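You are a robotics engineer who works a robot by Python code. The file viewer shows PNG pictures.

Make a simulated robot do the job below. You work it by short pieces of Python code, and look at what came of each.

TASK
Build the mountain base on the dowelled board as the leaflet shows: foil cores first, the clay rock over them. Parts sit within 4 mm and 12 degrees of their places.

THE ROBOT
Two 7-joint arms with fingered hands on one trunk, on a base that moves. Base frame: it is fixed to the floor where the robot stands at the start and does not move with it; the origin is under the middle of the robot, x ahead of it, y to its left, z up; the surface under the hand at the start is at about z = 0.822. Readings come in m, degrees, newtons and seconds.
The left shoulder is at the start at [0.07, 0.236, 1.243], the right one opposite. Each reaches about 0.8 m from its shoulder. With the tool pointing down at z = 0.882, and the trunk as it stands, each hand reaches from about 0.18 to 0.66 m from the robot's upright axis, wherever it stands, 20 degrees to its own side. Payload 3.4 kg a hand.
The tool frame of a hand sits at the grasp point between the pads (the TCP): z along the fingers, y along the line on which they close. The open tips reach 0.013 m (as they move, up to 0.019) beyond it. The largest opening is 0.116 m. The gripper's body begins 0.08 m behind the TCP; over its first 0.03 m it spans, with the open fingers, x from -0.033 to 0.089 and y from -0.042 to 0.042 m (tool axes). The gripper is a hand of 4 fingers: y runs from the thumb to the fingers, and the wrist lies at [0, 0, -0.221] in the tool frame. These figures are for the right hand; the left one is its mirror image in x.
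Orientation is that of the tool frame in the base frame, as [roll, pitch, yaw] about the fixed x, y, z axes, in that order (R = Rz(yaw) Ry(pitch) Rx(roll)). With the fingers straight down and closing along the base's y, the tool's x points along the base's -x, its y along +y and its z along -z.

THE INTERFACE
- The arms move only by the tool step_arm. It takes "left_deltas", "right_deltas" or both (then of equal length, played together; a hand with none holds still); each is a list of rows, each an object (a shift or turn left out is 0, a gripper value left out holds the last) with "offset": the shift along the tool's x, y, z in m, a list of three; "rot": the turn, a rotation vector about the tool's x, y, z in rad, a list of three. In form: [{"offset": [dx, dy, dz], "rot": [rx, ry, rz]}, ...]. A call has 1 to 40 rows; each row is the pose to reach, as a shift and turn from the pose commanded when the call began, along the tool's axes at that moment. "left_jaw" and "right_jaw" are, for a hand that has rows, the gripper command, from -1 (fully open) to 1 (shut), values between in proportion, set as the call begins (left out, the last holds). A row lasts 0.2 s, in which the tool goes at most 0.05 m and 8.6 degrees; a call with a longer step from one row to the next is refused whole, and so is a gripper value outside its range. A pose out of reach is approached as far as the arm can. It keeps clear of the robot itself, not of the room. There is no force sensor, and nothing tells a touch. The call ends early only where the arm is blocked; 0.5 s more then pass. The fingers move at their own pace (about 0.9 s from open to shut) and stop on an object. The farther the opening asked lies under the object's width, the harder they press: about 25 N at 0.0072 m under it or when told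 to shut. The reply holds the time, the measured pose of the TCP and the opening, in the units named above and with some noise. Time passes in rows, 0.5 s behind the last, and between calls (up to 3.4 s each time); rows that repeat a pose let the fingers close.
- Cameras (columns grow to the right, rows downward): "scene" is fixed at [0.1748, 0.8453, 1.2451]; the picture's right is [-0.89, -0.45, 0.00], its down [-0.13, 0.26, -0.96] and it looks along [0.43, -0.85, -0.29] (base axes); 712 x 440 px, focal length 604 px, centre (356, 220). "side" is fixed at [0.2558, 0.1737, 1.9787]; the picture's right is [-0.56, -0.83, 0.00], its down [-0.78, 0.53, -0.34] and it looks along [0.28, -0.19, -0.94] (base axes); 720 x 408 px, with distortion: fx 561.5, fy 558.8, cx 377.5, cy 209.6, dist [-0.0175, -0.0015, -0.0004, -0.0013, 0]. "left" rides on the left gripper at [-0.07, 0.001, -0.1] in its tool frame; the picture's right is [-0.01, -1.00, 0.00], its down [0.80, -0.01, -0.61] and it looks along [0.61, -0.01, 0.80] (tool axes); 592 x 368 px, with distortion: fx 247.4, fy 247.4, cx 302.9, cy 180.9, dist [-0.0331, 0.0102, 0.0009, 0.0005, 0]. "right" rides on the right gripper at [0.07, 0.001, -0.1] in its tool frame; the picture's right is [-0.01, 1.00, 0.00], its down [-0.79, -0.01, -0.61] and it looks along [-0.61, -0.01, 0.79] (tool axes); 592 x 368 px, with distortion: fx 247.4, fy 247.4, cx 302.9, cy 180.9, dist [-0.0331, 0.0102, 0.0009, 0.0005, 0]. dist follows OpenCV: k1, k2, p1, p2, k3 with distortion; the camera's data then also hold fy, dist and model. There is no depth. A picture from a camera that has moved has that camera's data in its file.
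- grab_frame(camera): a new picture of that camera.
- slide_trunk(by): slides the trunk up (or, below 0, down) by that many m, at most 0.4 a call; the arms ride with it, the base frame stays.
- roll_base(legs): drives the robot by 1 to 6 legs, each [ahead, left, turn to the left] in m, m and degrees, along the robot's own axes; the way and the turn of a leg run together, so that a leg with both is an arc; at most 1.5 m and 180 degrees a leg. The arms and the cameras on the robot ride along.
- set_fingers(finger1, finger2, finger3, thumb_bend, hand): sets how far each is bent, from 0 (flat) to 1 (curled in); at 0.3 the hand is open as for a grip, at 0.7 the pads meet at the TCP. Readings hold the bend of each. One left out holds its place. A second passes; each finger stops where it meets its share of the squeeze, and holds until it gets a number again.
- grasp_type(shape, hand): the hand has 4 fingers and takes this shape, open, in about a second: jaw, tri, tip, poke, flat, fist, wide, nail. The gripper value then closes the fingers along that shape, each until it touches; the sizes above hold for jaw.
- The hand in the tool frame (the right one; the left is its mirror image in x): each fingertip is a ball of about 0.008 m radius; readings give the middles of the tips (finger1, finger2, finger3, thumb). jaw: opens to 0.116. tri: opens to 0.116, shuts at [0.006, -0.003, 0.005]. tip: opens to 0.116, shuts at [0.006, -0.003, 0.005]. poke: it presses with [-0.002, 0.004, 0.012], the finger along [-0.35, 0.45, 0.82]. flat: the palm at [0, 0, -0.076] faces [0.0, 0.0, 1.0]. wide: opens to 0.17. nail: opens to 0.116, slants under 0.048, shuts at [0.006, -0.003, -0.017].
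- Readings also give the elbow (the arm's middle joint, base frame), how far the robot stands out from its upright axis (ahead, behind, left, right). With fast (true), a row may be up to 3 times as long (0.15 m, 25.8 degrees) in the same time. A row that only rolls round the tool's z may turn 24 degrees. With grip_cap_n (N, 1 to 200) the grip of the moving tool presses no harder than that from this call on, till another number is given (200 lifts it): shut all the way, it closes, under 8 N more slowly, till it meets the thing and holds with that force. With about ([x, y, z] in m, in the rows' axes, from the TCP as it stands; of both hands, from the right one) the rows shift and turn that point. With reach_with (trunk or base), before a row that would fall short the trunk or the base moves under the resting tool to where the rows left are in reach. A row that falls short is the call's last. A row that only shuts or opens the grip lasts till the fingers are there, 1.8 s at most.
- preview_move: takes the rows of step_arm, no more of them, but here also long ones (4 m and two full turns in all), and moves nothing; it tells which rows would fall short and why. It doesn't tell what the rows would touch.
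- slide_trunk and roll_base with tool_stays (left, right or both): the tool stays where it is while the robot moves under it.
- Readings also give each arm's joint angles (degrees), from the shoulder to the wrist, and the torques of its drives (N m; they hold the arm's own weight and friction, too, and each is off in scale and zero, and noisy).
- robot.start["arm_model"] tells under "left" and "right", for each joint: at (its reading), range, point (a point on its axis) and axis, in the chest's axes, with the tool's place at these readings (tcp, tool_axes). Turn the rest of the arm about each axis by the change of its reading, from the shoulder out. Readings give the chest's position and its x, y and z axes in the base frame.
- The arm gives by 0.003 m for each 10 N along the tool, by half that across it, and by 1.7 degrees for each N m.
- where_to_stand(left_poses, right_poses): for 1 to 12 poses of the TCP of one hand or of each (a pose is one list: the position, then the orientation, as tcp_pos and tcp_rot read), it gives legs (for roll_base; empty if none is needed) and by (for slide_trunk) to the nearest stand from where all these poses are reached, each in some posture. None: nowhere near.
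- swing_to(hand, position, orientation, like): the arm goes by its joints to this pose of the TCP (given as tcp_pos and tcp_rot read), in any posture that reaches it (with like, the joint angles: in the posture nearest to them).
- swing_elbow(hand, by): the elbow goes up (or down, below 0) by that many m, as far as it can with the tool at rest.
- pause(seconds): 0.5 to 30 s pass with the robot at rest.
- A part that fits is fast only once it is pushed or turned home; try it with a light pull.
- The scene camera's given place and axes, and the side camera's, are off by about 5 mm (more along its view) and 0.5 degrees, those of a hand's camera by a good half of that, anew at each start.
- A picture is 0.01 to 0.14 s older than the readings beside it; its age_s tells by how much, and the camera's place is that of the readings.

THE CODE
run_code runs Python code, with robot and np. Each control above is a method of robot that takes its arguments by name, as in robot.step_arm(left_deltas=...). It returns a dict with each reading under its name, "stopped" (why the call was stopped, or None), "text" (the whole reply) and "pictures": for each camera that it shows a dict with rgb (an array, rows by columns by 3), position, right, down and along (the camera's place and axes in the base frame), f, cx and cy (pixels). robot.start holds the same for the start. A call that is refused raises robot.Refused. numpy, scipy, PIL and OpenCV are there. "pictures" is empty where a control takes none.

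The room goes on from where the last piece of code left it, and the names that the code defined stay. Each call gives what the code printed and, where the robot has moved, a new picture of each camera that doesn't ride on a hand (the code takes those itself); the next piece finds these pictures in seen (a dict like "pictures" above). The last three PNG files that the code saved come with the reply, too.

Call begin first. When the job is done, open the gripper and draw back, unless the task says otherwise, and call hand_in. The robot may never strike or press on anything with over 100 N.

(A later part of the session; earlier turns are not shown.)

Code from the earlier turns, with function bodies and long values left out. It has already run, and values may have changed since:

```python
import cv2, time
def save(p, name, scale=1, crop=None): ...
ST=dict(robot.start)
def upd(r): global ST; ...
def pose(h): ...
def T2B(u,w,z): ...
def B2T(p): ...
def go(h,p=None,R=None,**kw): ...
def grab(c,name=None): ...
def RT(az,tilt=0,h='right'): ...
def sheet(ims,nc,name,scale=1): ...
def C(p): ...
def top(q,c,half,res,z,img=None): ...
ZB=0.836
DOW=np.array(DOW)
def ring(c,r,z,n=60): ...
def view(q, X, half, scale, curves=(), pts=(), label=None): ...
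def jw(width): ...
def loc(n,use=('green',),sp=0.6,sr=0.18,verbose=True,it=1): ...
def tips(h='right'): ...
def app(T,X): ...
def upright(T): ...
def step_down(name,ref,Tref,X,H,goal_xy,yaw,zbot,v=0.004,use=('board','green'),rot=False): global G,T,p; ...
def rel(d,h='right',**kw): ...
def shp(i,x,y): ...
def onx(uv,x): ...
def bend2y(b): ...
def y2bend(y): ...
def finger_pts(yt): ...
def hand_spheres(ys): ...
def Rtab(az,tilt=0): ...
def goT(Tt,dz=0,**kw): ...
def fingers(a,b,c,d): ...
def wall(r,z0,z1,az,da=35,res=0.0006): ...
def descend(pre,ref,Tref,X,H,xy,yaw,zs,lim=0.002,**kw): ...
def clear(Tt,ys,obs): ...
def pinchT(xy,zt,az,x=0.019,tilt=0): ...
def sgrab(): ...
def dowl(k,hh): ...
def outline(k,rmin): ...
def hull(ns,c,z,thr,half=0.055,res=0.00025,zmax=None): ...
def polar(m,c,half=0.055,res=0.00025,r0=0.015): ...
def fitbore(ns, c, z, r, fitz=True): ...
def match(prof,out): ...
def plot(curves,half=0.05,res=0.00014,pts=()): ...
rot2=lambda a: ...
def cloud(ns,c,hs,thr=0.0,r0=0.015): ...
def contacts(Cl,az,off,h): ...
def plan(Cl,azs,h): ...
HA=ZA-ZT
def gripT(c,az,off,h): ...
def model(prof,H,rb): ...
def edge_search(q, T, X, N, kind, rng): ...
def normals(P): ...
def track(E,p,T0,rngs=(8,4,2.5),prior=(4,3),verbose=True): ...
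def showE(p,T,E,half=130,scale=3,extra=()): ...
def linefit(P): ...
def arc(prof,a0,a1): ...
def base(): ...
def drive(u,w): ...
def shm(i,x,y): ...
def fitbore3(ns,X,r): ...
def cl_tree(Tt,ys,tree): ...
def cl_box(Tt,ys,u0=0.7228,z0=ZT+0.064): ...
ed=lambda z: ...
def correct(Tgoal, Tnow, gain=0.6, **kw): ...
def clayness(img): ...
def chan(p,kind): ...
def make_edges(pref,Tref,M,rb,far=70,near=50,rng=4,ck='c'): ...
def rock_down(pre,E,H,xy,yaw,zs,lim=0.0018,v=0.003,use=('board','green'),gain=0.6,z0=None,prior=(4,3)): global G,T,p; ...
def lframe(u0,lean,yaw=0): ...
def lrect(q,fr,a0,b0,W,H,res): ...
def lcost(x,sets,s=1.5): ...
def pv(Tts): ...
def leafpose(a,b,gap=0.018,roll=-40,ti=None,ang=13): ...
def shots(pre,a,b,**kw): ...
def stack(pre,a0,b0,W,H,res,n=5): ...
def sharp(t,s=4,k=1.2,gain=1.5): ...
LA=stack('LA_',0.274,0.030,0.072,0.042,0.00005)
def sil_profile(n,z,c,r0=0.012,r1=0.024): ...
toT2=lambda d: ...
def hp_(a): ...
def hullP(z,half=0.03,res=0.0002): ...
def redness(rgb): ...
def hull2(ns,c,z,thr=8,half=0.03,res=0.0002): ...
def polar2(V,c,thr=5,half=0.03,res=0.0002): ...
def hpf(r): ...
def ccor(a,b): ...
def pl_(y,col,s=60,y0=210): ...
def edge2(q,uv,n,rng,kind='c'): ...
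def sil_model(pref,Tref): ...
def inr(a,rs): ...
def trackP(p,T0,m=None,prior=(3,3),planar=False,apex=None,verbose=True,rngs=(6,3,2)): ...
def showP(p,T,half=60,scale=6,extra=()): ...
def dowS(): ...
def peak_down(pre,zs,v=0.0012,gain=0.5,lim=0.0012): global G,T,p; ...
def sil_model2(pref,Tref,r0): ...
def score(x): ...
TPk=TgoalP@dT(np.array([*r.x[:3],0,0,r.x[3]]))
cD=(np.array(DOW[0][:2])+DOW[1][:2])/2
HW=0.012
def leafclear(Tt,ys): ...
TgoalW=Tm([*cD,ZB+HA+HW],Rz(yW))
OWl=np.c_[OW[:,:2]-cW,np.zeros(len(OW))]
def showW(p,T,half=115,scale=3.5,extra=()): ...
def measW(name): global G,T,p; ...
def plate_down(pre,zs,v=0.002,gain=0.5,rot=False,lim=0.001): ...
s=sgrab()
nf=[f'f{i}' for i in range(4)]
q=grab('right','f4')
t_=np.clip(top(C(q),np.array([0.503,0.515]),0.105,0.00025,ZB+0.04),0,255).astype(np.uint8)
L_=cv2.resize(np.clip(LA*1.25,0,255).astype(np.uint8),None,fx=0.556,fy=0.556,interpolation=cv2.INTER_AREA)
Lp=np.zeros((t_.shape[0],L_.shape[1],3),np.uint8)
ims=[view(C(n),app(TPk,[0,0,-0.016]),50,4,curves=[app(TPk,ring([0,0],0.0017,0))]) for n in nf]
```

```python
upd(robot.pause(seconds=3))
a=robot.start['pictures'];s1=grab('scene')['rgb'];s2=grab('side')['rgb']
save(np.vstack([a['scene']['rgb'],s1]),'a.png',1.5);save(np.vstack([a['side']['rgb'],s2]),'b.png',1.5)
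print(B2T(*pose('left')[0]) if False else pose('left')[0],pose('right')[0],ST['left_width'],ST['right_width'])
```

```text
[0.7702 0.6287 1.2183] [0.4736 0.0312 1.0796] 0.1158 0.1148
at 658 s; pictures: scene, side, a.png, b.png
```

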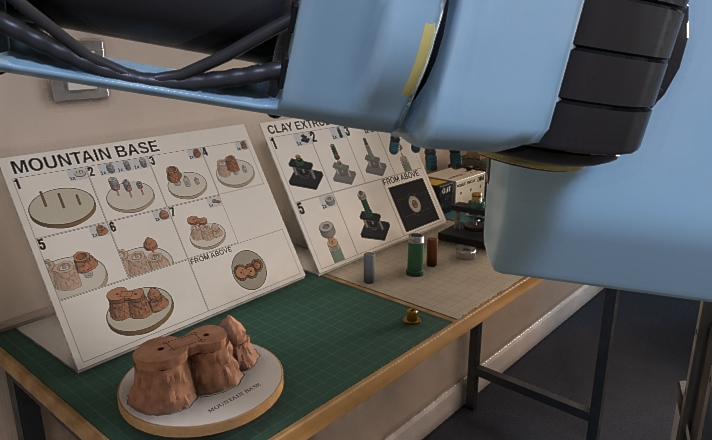

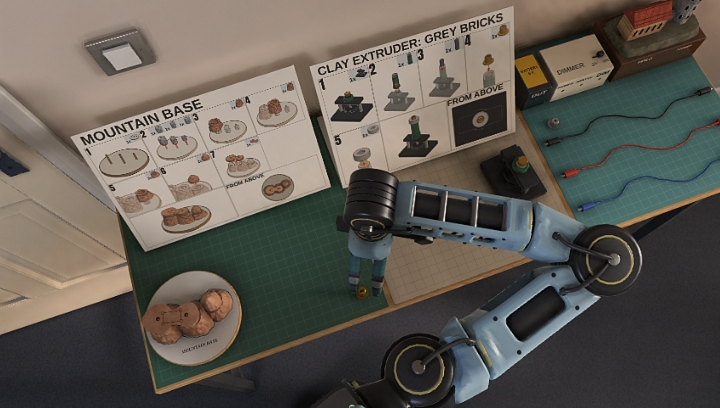

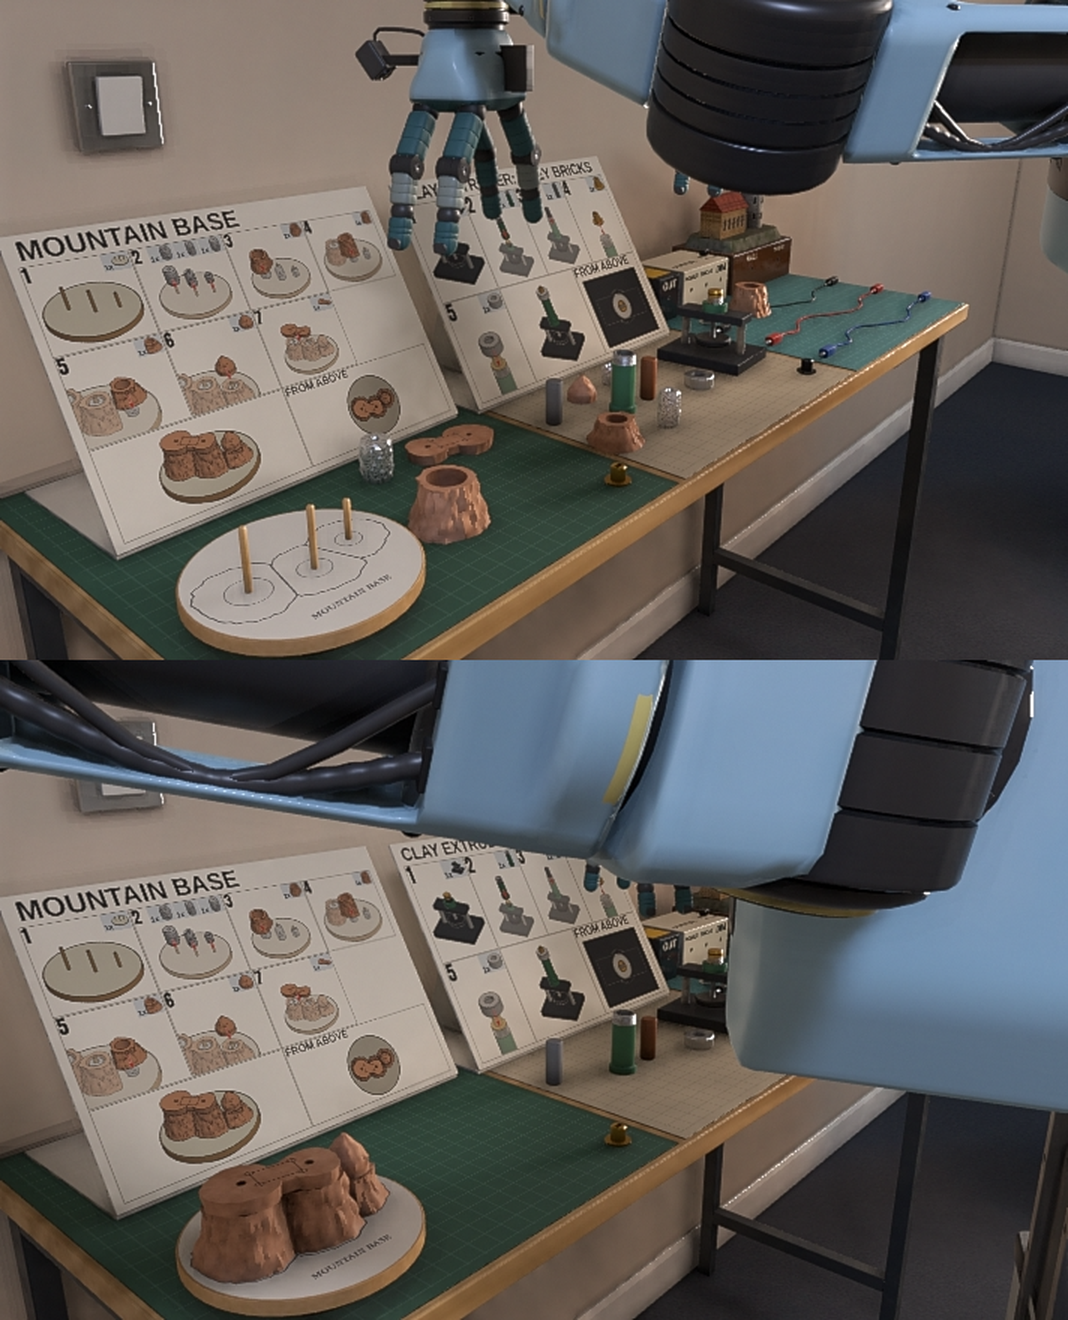

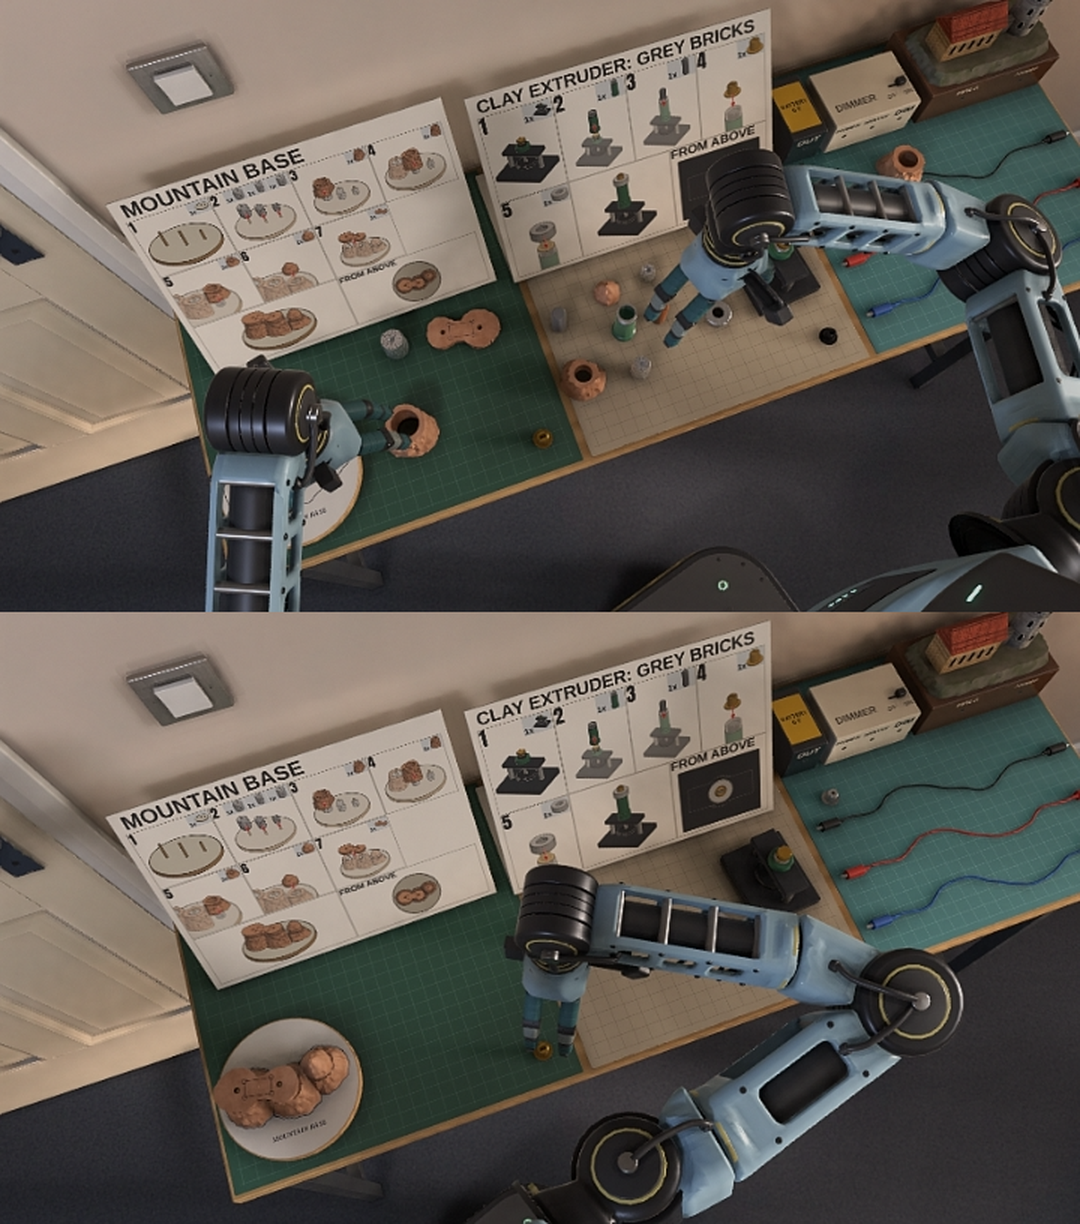

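Request:
hand_in()

```text
Handed in.
```

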